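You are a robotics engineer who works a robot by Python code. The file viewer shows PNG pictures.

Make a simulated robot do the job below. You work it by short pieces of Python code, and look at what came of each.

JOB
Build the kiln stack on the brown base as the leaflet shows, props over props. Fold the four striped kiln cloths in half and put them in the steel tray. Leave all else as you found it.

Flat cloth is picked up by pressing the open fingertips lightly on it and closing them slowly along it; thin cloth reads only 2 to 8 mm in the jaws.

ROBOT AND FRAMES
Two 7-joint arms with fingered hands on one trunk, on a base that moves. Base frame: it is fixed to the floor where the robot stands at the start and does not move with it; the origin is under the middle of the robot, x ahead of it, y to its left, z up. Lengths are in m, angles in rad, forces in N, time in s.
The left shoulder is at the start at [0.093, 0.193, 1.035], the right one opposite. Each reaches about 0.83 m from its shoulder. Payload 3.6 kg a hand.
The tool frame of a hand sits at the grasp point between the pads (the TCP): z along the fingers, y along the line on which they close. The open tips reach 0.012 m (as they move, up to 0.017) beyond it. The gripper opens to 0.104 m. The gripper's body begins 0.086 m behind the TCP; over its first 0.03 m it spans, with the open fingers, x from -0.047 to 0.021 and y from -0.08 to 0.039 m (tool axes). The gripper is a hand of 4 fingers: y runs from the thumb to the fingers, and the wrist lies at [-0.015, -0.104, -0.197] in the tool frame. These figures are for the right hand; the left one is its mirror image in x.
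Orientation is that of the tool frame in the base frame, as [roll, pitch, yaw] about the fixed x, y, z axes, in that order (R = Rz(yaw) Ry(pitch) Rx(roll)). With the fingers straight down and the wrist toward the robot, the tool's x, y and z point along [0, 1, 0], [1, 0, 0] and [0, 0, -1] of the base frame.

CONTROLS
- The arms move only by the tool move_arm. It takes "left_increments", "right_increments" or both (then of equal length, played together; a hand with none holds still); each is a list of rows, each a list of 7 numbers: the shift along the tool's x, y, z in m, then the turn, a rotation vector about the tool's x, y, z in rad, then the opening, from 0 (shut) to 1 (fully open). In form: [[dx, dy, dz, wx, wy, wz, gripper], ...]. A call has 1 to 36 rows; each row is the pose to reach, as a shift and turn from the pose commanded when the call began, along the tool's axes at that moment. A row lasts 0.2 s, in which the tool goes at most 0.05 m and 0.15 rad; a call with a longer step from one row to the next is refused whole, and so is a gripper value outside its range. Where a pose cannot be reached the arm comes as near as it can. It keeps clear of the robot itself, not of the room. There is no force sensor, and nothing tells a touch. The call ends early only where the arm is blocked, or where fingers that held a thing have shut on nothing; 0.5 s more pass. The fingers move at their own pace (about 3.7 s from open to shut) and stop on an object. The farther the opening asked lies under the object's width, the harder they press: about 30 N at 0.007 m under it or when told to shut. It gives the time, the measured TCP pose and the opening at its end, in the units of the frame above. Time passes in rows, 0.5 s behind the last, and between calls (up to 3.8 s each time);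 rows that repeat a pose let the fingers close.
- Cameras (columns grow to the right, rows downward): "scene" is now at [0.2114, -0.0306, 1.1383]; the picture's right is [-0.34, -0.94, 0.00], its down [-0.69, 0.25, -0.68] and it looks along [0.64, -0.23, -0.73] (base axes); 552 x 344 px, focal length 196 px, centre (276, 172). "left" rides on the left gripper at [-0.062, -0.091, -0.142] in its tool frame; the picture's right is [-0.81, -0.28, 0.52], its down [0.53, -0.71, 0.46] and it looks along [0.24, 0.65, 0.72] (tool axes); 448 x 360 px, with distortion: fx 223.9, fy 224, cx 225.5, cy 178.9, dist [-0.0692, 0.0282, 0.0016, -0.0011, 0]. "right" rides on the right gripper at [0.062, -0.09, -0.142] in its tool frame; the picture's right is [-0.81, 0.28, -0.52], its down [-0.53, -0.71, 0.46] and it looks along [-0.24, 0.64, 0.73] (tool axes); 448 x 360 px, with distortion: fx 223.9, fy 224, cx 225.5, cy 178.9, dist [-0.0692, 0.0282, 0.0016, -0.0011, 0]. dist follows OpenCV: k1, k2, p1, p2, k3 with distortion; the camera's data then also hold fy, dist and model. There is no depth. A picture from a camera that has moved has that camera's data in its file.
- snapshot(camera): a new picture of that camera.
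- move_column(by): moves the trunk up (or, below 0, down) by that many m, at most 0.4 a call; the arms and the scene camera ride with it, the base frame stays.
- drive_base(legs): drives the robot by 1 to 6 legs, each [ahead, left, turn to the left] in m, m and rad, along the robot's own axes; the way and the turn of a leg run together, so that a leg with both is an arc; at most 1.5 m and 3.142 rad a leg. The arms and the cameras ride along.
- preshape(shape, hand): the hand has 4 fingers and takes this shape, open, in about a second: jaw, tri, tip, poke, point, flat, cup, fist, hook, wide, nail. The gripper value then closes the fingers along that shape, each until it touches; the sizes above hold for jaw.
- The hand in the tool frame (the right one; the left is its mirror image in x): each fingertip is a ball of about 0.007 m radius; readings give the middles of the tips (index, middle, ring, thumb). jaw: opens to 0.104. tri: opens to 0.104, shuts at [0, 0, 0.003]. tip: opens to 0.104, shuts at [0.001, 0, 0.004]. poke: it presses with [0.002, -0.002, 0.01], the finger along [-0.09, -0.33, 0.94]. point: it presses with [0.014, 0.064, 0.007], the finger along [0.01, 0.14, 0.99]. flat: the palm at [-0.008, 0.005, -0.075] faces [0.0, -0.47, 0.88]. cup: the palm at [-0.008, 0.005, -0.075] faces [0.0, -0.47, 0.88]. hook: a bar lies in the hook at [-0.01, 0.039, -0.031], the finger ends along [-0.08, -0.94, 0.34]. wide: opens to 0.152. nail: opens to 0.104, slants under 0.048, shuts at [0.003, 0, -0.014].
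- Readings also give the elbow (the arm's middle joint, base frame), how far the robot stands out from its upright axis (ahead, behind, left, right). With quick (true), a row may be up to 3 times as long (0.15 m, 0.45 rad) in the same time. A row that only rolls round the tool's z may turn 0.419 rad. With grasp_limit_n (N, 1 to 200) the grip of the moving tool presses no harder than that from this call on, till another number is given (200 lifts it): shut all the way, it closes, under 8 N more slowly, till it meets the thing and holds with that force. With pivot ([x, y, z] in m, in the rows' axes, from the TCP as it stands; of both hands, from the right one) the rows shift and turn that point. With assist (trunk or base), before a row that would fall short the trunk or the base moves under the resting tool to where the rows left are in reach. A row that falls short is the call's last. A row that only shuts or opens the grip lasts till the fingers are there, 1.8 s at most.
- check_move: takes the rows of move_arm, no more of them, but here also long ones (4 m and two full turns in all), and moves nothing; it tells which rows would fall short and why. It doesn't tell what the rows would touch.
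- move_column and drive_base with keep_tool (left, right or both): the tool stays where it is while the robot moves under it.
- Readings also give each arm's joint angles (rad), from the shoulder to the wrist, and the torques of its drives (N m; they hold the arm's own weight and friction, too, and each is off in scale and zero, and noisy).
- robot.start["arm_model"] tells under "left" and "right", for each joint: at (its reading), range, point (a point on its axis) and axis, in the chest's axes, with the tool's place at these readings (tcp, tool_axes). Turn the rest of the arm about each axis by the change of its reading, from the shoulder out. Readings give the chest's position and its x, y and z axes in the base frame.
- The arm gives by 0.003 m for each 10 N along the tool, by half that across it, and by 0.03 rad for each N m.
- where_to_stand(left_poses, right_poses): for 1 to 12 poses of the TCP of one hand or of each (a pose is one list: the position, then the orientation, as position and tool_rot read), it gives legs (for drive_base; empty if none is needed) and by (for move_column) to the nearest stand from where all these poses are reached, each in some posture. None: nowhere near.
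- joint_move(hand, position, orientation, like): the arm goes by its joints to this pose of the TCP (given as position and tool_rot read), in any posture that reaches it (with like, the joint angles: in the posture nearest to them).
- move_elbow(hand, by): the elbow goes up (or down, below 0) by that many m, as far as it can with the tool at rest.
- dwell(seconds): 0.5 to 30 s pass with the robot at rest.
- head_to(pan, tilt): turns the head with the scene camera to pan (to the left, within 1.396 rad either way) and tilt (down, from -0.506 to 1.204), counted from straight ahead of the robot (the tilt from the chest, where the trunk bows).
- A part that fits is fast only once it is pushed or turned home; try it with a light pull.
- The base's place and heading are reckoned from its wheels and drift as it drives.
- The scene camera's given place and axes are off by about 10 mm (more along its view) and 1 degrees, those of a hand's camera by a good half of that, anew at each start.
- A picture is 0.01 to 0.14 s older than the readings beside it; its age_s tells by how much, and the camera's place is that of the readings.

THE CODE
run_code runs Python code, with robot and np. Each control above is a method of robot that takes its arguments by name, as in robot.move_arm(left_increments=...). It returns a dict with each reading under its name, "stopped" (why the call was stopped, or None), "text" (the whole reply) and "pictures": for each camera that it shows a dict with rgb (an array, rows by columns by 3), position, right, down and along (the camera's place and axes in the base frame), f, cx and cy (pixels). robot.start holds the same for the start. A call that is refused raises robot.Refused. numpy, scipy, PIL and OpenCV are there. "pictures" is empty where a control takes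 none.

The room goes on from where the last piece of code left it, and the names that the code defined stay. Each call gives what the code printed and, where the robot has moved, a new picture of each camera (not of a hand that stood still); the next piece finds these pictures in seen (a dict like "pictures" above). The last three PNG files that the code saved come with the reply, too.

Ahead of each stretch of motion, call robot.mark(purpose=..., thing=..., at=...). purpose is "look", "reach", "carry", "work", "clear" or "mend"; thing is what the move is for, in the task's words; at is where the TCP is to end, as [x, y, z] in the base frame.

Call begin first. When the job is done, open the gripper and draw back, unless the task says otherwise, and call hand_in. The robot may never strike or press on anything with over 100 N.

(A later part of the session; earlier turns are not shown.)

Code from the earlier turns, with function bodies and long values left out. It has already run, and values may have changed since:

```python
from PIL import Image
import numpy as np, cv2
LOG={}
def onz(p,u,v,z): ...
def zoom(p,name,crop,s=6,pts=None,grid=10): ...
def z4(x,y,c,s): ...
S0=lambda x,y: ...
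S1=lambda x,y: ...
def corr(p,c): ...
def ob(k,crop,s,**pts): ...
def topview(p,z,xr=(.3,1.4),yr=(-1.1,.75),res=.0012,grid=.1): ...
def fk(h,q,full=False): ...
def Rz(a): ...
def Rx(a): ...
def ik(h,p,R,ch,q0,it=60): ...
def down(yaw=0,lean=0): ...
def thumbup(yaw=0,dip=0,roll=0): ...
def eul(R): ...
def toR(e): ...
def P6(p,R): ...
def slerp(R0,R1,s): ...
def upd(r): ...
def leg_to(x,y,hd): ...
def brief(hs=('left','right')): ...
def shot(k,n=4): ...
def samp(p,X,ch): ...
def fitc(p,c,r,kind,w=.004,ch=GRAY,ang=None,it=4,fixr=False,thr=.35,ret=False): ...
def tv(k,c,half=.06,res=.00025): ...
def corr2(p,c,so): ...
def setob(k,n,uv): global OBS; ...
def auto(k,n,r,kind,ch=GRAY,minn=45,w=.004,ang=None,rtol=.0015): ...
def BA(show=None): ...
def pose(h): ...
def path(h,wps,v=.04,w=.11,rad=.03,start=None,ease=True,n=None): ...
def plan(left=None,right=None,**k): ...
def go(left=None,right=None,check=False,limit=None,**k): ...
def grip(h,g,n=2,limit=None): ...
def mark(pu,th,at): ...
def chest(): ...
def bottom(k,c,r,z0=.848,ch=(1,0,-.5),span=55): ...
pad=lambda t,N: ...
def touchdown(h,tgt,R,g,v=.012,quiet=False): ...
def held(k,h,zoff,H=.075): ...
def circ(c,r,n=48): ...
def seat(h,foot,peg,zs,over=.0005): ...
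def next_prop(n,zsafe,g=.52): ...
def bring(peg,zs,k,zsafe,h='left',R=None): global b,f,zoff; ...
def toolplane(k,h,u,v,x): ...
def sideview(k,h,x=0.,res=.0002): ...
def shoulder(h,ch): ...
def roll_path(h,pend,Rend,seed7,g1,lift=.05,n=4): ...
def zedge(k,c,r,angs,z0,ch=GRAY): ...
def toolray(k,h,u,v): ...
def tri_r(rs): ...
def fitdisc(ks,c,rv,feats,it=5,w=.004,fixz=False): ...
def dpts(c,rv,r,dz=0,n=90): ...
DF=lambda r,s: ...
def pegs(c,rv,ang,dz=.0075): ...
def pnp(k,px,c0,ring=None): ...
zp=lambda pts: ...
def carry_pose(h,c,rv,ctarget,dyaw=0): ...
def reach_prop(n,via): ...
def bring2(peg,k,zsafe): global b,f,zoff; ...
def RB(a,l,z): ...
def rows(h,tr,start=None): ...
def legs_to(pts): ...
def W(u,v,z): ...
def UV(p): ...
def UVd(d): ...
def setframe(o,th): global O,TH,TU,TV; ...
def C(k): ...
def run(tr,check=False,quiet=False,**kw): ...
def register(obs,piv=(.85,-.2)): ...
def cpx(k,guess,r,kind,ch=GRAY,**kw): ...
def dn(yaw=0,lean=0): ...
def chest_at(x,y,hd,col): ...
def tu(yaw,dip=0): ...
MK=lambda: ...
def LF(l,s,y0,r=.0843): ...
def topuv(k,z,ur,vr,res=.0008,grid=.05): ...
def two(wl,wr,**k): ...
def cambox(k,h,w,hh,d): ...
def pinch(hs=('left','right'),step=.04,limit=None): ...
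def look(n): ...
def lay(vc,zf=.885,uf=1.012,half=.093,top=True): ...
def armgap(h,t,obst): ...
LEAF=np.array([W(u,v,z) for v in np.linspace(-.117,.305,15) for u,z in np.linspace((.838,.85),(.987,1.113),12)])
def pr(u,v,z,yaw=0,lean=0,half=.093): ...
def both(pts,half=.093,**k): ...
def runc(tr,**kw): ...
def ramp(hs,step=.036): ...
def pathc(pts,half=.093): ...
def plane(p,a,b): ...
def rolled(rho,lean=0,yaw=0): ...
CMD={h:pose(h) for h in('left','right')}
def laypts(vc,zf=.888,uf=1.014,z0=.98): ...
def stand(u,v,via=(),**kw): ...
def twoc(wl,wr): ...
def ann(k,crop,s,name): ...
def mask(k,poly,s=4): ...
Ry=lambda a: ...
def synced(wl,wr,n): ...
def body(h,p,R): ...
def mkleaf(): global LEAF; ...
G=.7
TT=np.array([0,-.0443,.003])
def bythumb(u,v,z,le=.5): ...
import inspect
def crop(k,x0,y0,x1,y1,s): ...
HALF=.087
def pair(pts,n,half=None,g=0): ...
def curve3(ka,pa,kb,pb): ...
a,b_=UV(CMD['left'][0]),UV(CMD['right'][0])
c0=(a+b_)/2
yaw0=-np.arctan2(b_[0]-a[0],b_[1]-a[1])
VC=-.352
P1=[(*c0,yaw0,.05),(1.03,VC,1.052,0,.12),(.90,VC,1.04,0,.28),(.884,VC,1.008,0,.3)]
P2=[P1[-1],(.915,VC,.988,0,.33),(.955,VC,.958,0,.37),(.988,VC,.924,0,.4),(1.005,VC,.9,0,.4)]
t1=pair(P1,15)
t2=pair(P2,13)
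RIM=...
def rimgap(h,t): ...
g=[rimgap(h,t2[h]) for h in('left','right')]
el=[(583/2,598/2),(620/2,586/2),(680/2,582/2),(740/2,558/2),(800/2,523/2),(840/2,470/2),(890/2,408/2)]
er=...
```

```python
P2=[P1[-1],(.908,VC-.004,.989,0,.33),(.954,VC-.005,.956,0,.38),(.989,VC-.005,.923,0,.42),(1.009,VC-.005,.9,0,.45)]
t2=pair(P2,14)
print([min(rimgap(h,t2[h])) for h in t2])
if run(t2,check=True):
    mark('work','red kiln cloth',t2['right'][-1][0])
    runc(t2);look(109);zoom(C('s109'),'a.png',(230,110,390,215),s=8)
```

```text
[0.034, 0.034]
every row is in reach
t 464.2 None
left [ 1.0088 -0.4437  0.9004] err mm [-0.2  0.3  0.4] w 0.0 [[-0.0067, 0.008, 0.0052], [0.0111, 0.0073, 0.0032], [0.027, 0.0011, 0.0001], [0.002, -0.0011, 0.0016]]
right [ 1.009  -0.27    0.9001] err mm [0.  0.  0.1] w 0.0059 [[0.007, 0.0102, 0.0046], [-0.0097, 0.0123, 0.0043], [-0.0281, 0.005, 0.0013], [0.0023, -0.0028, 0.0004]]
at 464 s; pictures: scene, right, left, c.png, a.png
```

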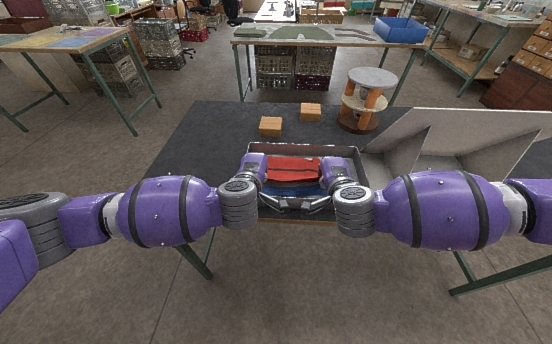

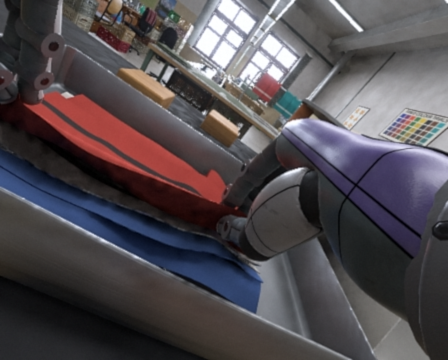

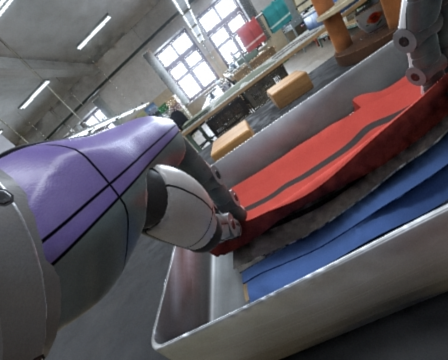

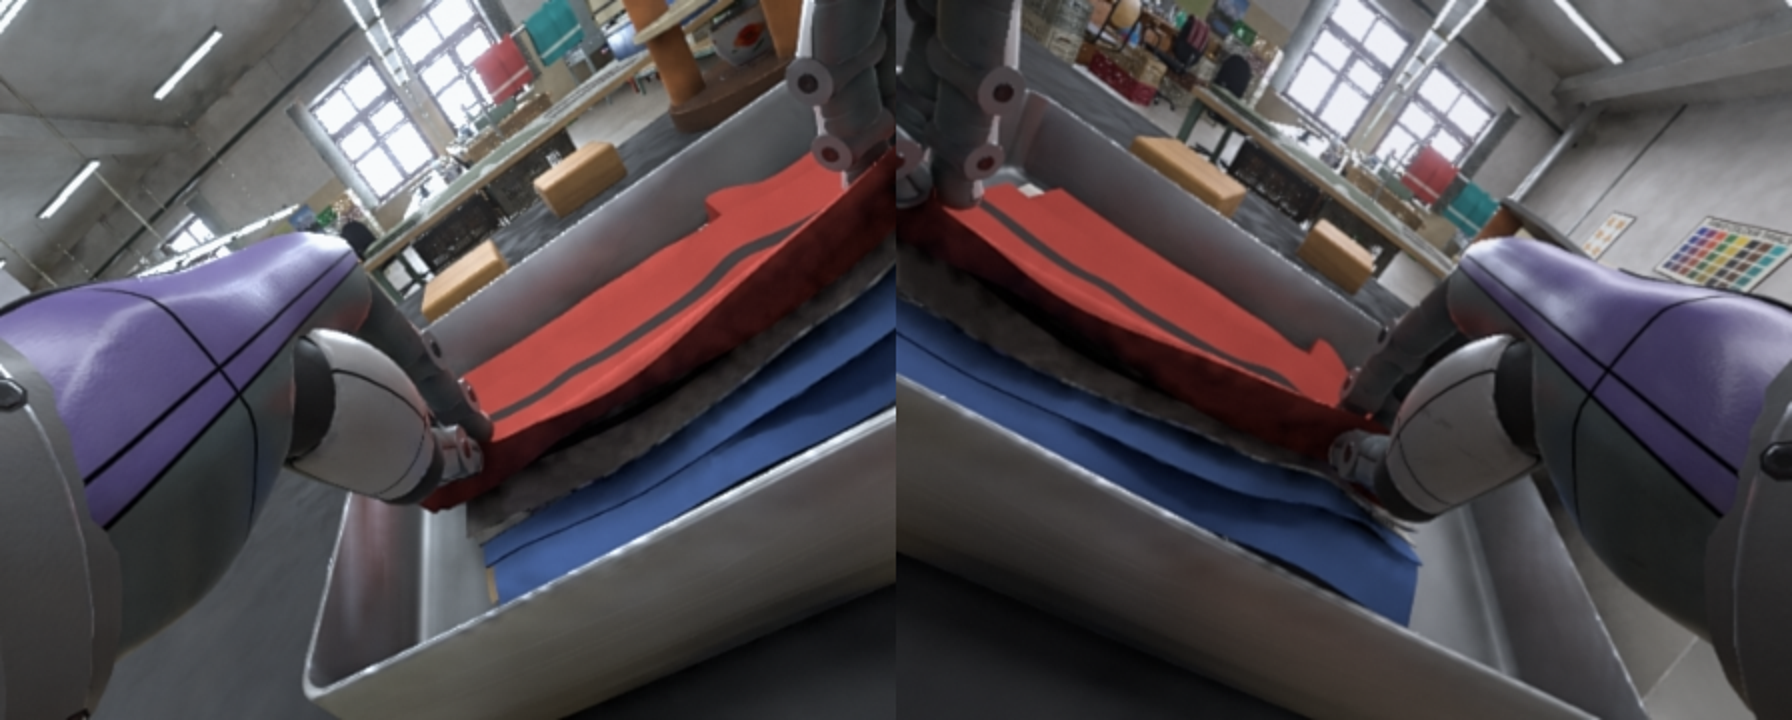

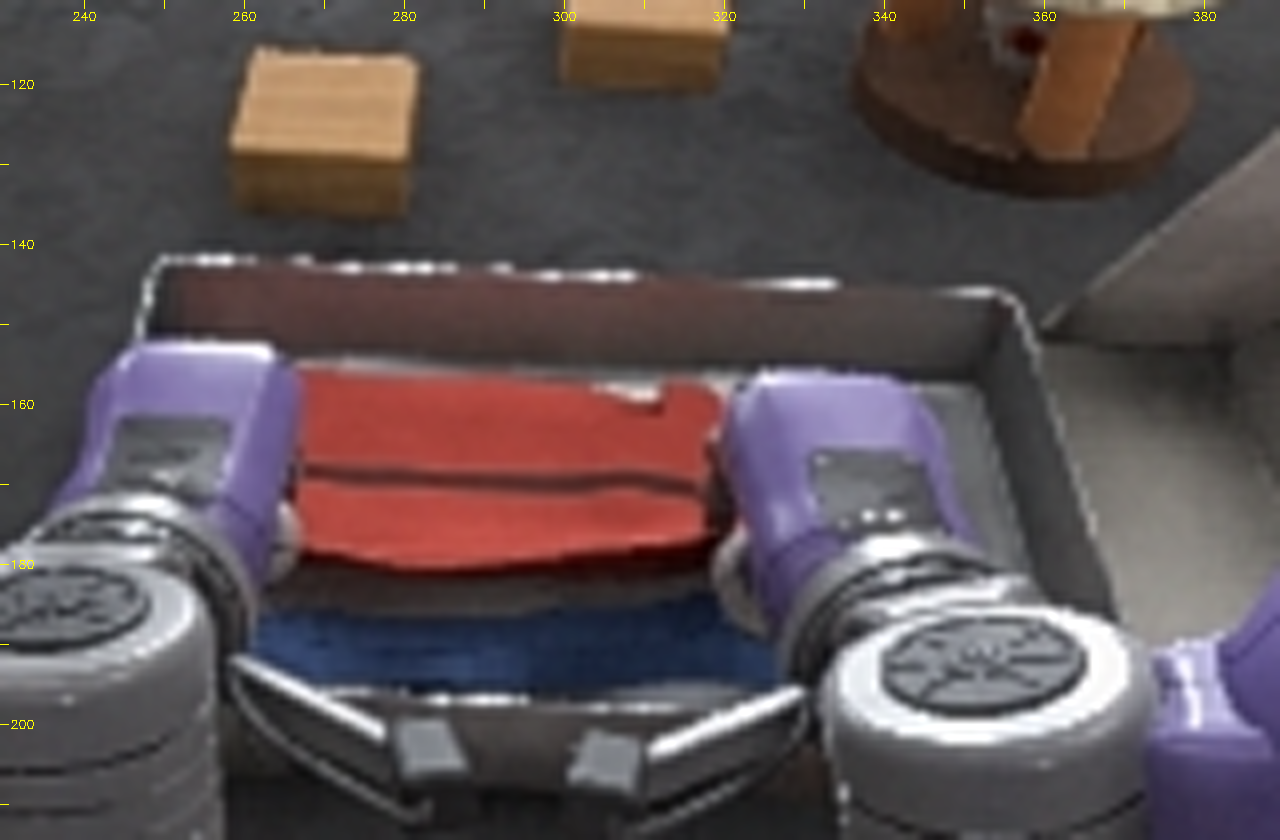

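```python
zoom(C('r109'),'a.png',(0,60,260,240),s=6);zoom(C('l109'),'b.png',(200,60,448,250),s=6)
Image.fromarray(topuv('s109',.88,(.85,1.09),(-.52,-.12),res=.0004,grid=.025)).save('c.png')
```

```text
at 464 s; pictures: a.png, b.png, c.png
```

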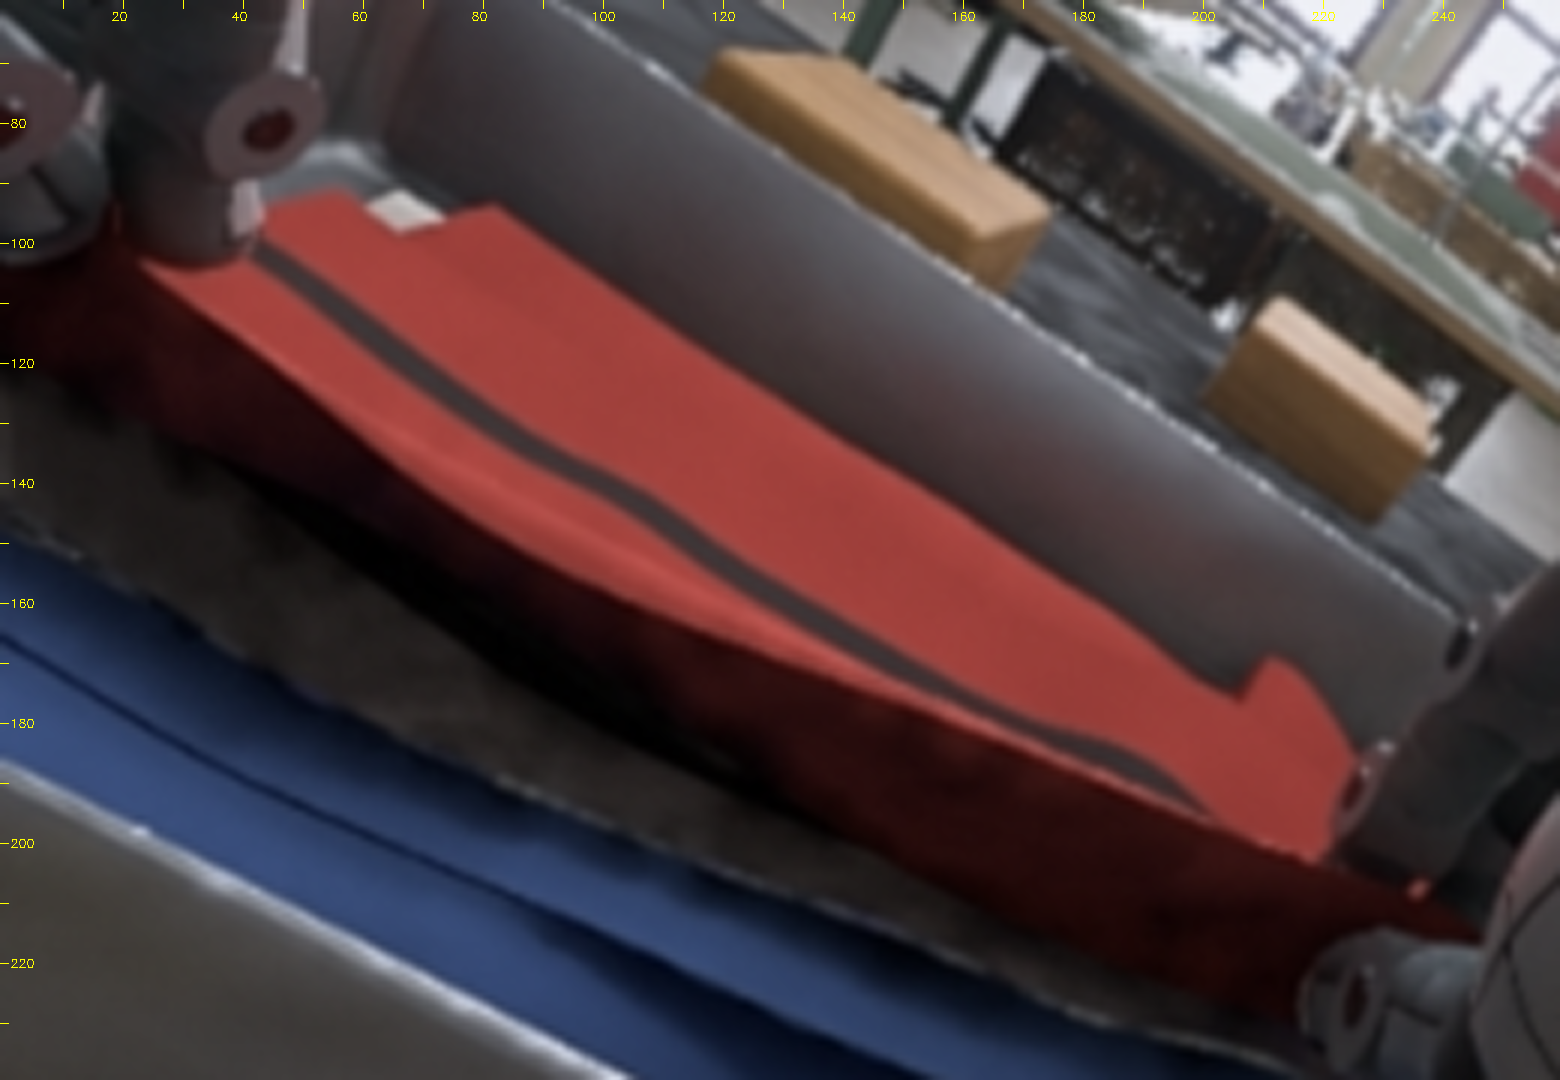

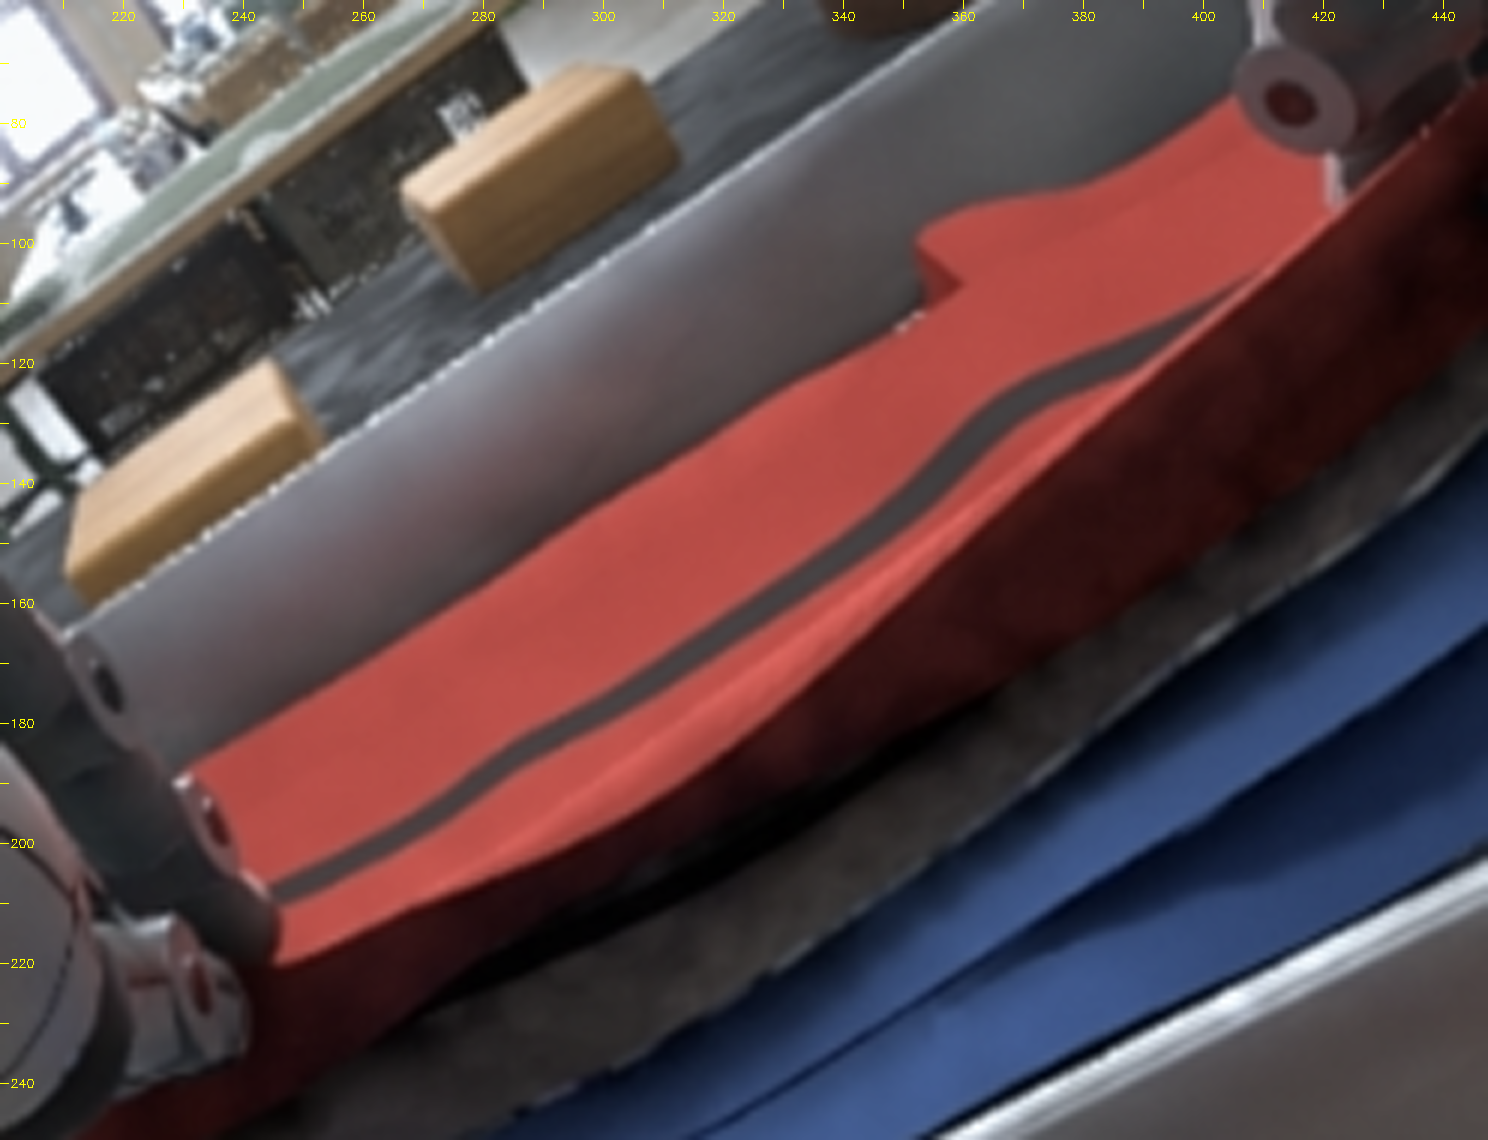

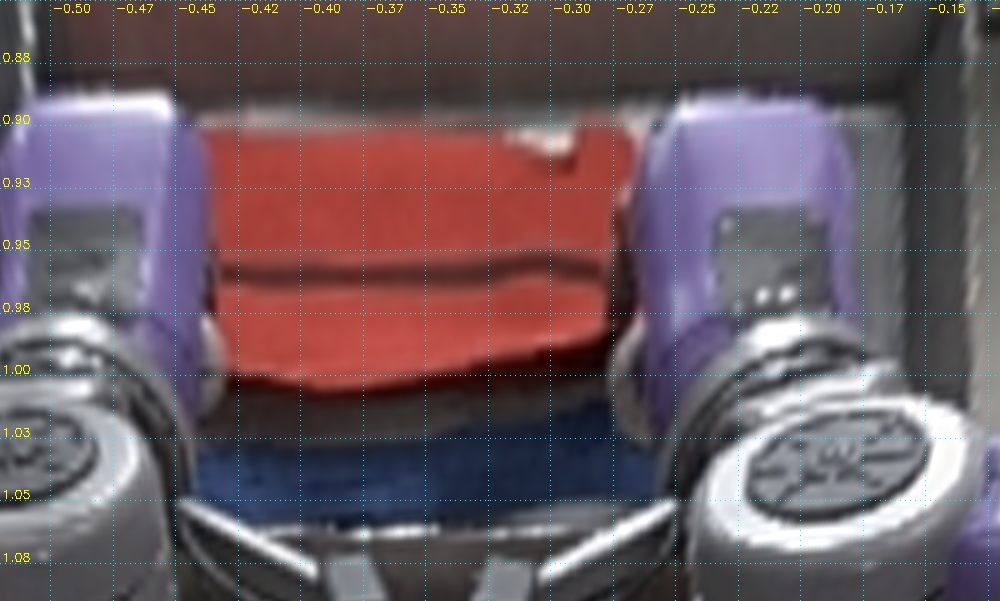

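```python
for nm,px in [('top corner L',(56,91)),('stripe L',(41,101)),('bottom corner L',(83,93.5)),('white corner',(66.5,91))]:
    print(nm,[UV(onz(C('r109'),*px,z)).round(3).tolist() for z in (.872,.878,.884,.89)])
sl=[(246,208),(268,197),(285,186),(310,174),(335,157),(352,141),(368,125),(390,116),(405,108)]
sr=[(41,101),(60,115),(75,127),(90,136),(108,144),(122,155),(145,168),(168,181),(187,187),(200,194)]
ss=[(230+x/8-.5,110+y/8-.5) for x,y in [(300,470),(400,474),(500,482),(580,484),(620,479),(660,482),(700,490)]]
curve3('l109',sl,'s109',ss);print();curve3('r109',sr,'s109',ss)
print(LOG.keys())
```

```text
top corner L [[0.919, -0.467, 0.872], [0.931, -0.46, 0.878], [0.943, -0.453, 0.884], [0.955, -0.446, 0.89]]
stripe L [[0.952, -0.457, 0.872], [0.962, -0.45, 0.878], [0.972, -0.444, 0.884], [0.982, -0.438, 0.89]]
bottom corner L [[0.888, -0.458, 0.872], [0.901, -0.451, 0.878], [0.915, -0.445, 0.884], [0.928, -0.438, 0.89]]
white corner [[0.906, -0.465, 0.872], [0.918, -0.458, 0.878], [0.931, -0.451, 0.884], [0.943, -0.444, 0.89]]
[ 0.958 -0.436  0.877] [array([ 1.6, -2.6]), array([-0.9,  0.4])]
[ 0.944 -0.417  0.864] [array([-0.,  0.]), array([ 0., -0.])]
[ 0.944 -0.396  0.865] [array([ 0.1, -0. ]), array([-0.,  0.])]
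[ 0.939 -0.368  0.858] [array([ 0.1, -0. ]), array([-0., -0.])]
[ 0.944 -0.339  0.863] [array([-0.1,  0. ]), array([0., 0.])]
[ 0.952 -0.322  0.873] [array([-0.,  0.]), array([0., 0.])]
[ 0.957 -0.305  0.881] [array([-0., -0.]), array([0., 0.])]
[ 0.953 -0.284  0.875] [array([-0., -0.]), array([0., 0.])]
[ 0.962 -0.278  0.881] [array([-2.6, -0.3]), array([0.4, 0.5])]

[ 0.978 -0.435  0.893] [array([ 9.1, -1.7]), array([-1.2,  1.6])]
[ 0.954 -0.435  0.873] [array([ 2.2, -0.4]), array([-0.4,  0.4])]
[ 0.941 -0.428  0.861] [array([-0.1,  0. ]), array([ 0., -0.])]
[ 0.941 -0.412  0.861] [array([-0.,  0.]), array([ 0., -0.])]
[ 0.947 -0.391  0.868] [array([ 0.1, -0. ]), array([-0.,  0.])]
[ 0.944 -0.376  0.864] [array([-0.1, -0. ]), array([ 0., -0.])]
[ 0.948 -0.35   0.867] [array([-0.1, -0. ]), array([ 0., -0.])]
[ 0.949 -0.324  0.869] [array([-0.1, -0. ]), array([ 0., -0.])]
[ 0.952 -0.305  0.877] [array([-0., -0.]), array([0., 0.])]
[ 0.956 -0.291  0.88 ] [array([0., 0.]), array([-0., -0.])]
dict_keys(['s0', 'l0', 'r0', 's1', 's2', 's3', 'l3', 'r3', 's4', 'l4', 'r4', 's5', 's6', 'r7', 's7', 'r8', 'r9', 'l9', 's9', 'r10', 'l10', 's10', 'l11', 'l12', 'r12', 'l13', 'r13', 'l14', 'r14', 'l15', 'l16', 'r16', 'l17', 'l18', 'r18', 'r19', 'l19', 's19', 'r20', 's20', 'r21', 's21', 'r22', 's22', 'r23', 's23', 'r24', 's24', 'l24', 'r25', 's25', 'r26', 's26', 'l26', 'l27', 'l28', 's28', 'r28', 'l29', 's29', 'l30', 'r30', 'l31', 'l32', 'r32', 'l33', 's34', 'l34', 's35', 'r35', 'l35', 's36', 'r36', 'l36', 'l37', 'l38', 's38', 's39', 'l39', 'r39', 'l40', 's40', 'l41', 's41', 'l42', 's42', 'l43', 's43', 'l44', 's44', 'l45', 's45', 'l46', 's46', 'l47', 's47', 'l48', 's48', 's49', 'l49', 'r49', 's50', 'l50', 'r50', 's51', 'l51', 'r51', 's52', 'l52', 'r52', 's53', 'l53', 'r53', 's54', 'l54',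 'r54', 's55', 'l55', 'r55', 's56', 'l56', 'r56', 's57', 'l57', 'r57', 's58', 'l58', 'r58', 's59', 'l59', 'r59', 's60', 'l60', 'r60', 's61', 'l61', 'r61', 's62', 'l62', 'r62', 's63', 'l63', 'r63', 's64', 'l64', 'r64', 's65', 'l65', 'r65', 's66', 'l66', 'r66', 's67', 'l67', 'r67', 's68', 'l68', 'r68', 's69', 'l69', 'r69', 's70', 'l70', 'r70', 's71', 'l71', 'r71', 's72', 'l72', 'r72', 's73', 'l73', 'r73', 's74', 'l74', 'r74', 's75', 'l75', 'r75', 's76', 'l76', 'r76', 's77', 'l77', 'r77', 's78', 'l78', 'r78', 's79', 'l79', 'r79', 's80', 'l80', 'r80', 's81', 'l81', 'r81', 's82', 'l82', 'r82', 's83', 'l83', 'r83', 's84', 'l84', 'r84', 's85', 'l85', 'r85', 's86', 'l86', 'r86', 's87', 'l87', 'r87', 's88', 'l88', 'r88', 's89', 'l89', 'r89', 's90', 'l90', 'r90', 's91', 'l91', 'r91', 's92', 'l92', 'r92', 's93', 'l93', 'r93', 's94', 'l94', 'r94', 's95', 'l95', 'r95', 's96', 'l96', 'r96', 's97', 'l97', 'r97', 's98', 'l98', 'r98', 's99', 'l99', 'r99', 's100', 'l100', 'r100', 's101', 'l101', 'r101', 's102', 'l102', 'r102', 's103', 'l103', 'r103', 's104', 'l104', 'r104', 's105', 'l105', 'r105', 's106', 'l106', 'r106', 's107', 'l107', 'r107', 's108', 'l108', 'r108', 's109', 'l109', 'r109'])
at 464 s; pictures: none, as the robot has not moved
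```

```python
ims=[]
for k in ['s96','s97','s98','s99']:
    try:
        im=topuv(k,.851,(.48,.82),(.33,.68),res=.0008,grid=.05);cv2.putText(im,k,(200,30),0,.7,(255,255,255),2);ims.append(im)
    except Exception as e: print(k,e)
Image.fromarray(np.hstack(ims)).save('a.png')
Image.fromarray(np.vstack([np.hstack([LOG['s%d'%n]['rgb'] for n in r_]) for r_ in([94,95,96],[97,98,99])])).save('b.png')
```

```text
at 464 s; pictures: a.png, b.png
```

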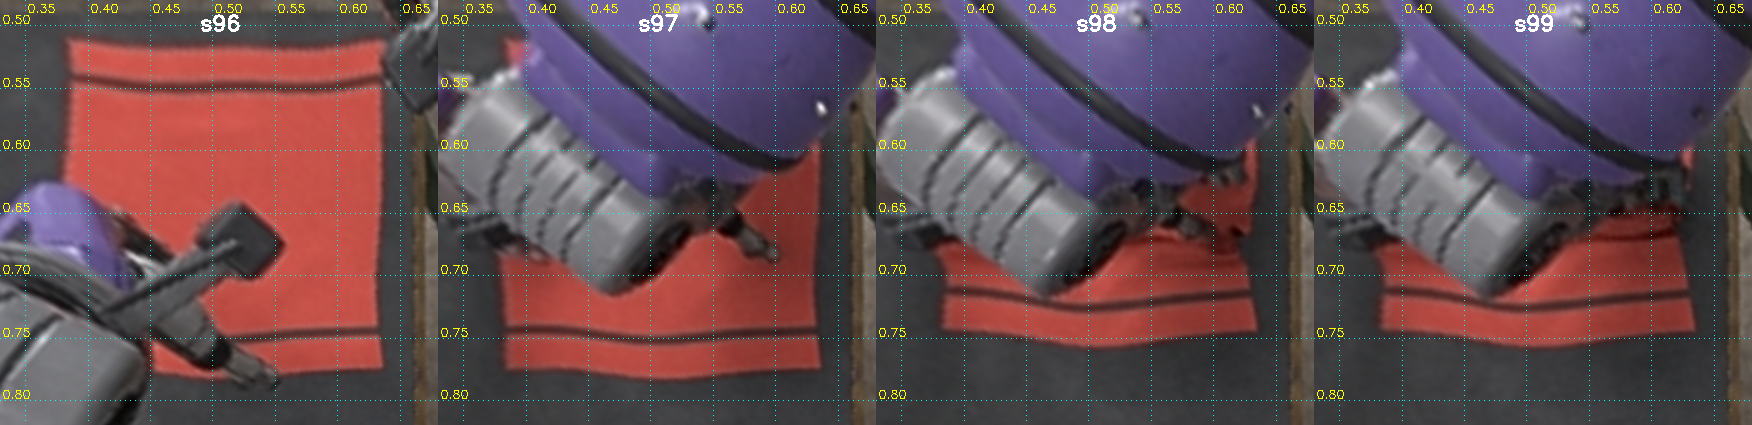

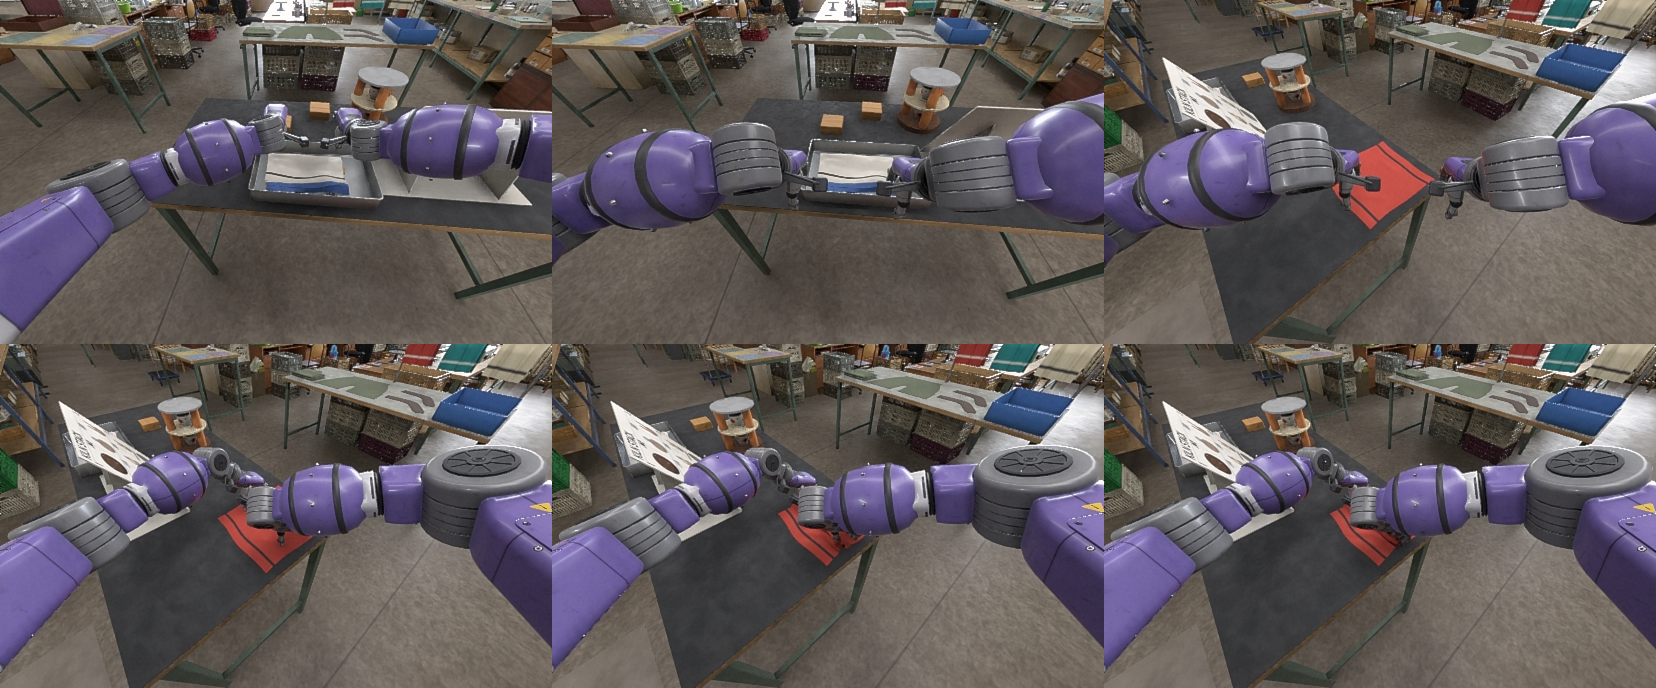

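```python
print('G',G,'TT',TT)
mark('clear','red kiln cloth',pr(1.02,VC-.005,.955,0,.4,HALF)[1][0])
tr={}
for i,h in enumerate(('left','right')):
    p,R=CMD[h];p1,R1=pr(1.02,VC-.005,.955,0,.4,HALF)[i]
    t=[(p,R,.11),(p,R,.22),(p+np.array([0,0,.002]),R,.33)]
    for s in (.08,.25,.5,.75,.93,1): t.append((p+(p1-p)*s,slerp(R,R1,s),.33+(G-.33)*s))
    tr[h]=t
runc(tr);look(110);zoom(C('s110'),'a.png',(230,110,390,215),s=8);
```

```text
G 0.7 TT [ 0.     -0.0443  0.003 ]
t 467.5 None
left [ 1.0205 -0.4437  0.9553] err mm [0.5 0.3 0.3] w 0.0718 [[-0.006, 0.0426, 0.0043], [0.0111, 0.0431, 0.0041], [0.0283, 0.0447, -0.0001], [-0.0004, -0.0438, 0.0028]]
right [ 1.0205 -0.2694  0.9549] err mm [ 0.5  0.6 -0.1] w 0.0714 [[0.0068, 0.0435, 0.0041], [-0.011, 0.043, 0.0041], [-0.0269, 0.0441, -0.0002], [0.0, -0.044, 0.0032]]
at 467 s; pictures: scene, right, left, c.png, a.png
```

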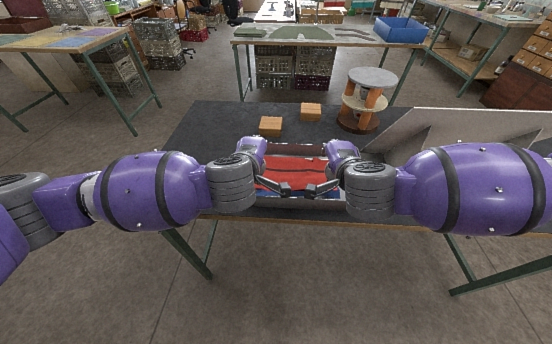

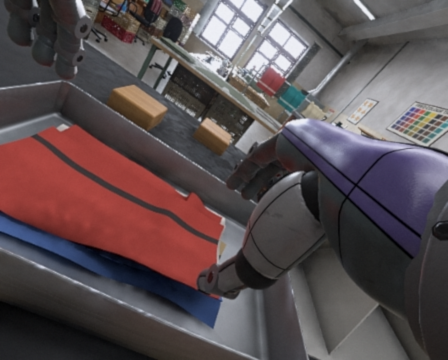

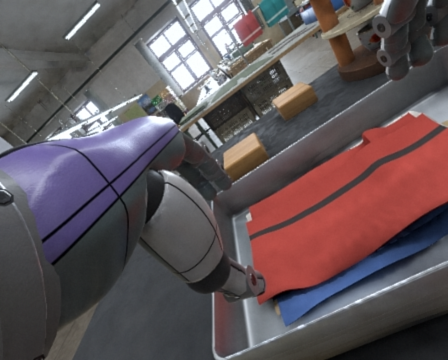

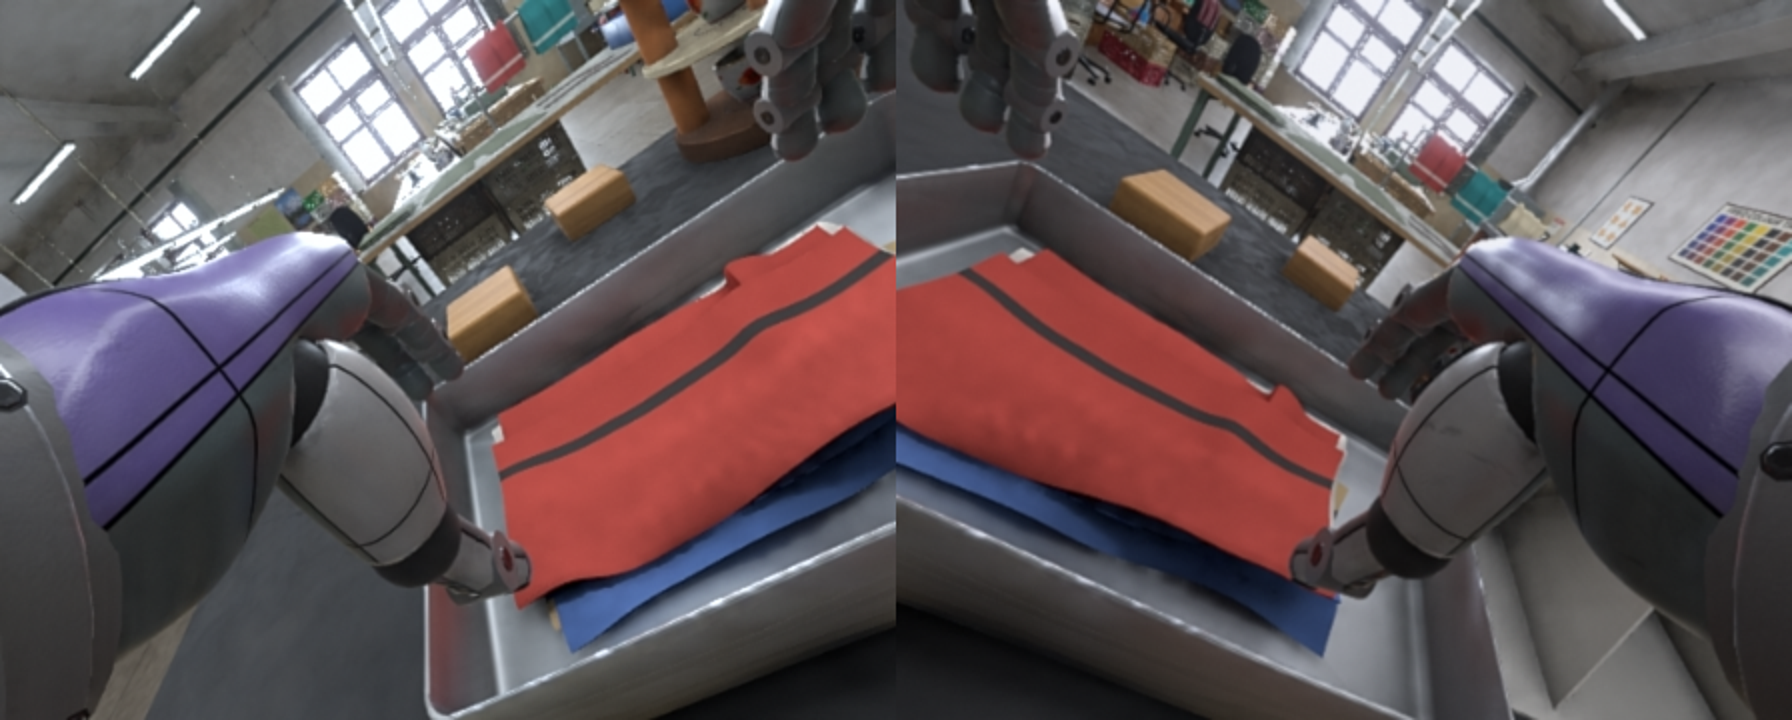

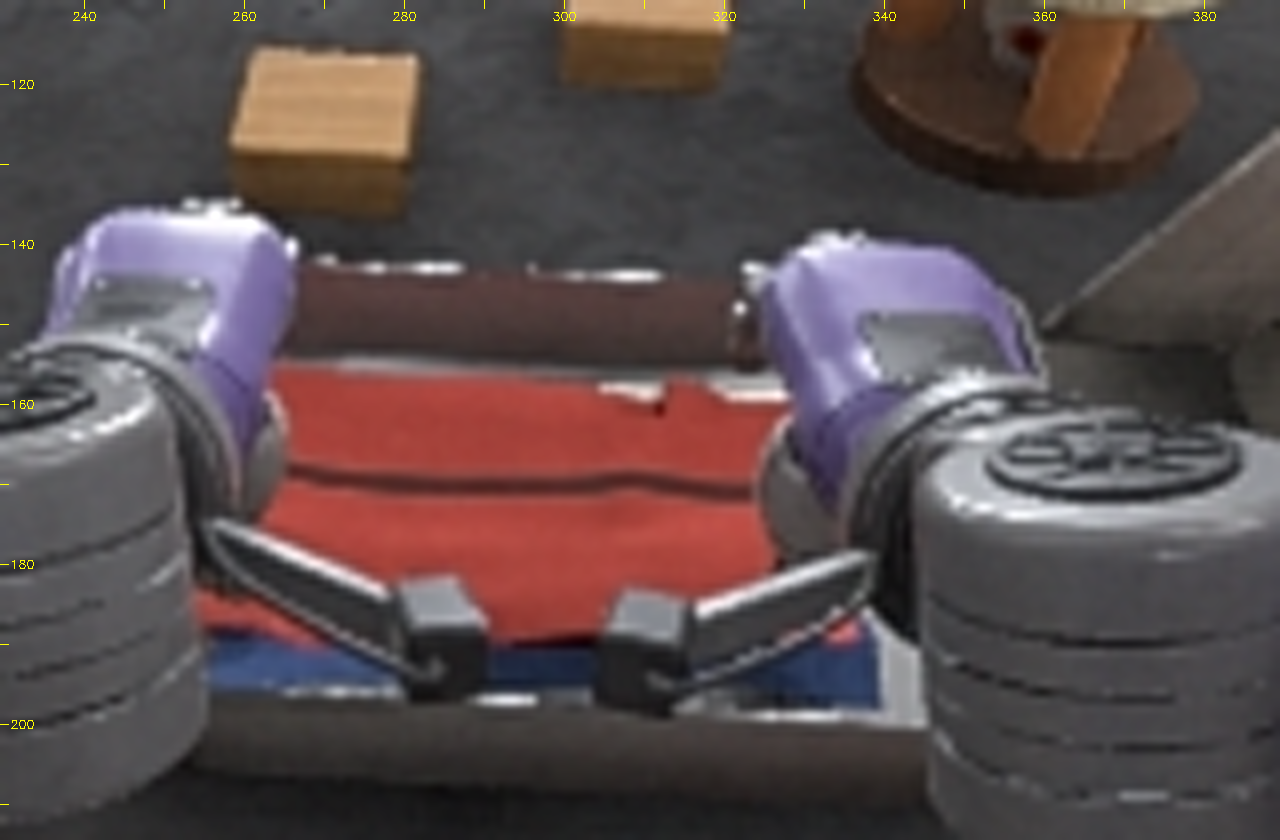

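```python
zoom(C('r110'),'a.png',(0,100,250,335),s=6);zoom(C('l110'),'b.png',(230,95,448,335),s=6)
Image.fromarray(np.vstack([topuv(k,.878,(.86,1.09),(-.51,-.17),res=.0004,grid=.025) for k in('l110','r110')])).save('c.png')
```

```text
at 467 s; pictures: a.png, b.png, c.png
```

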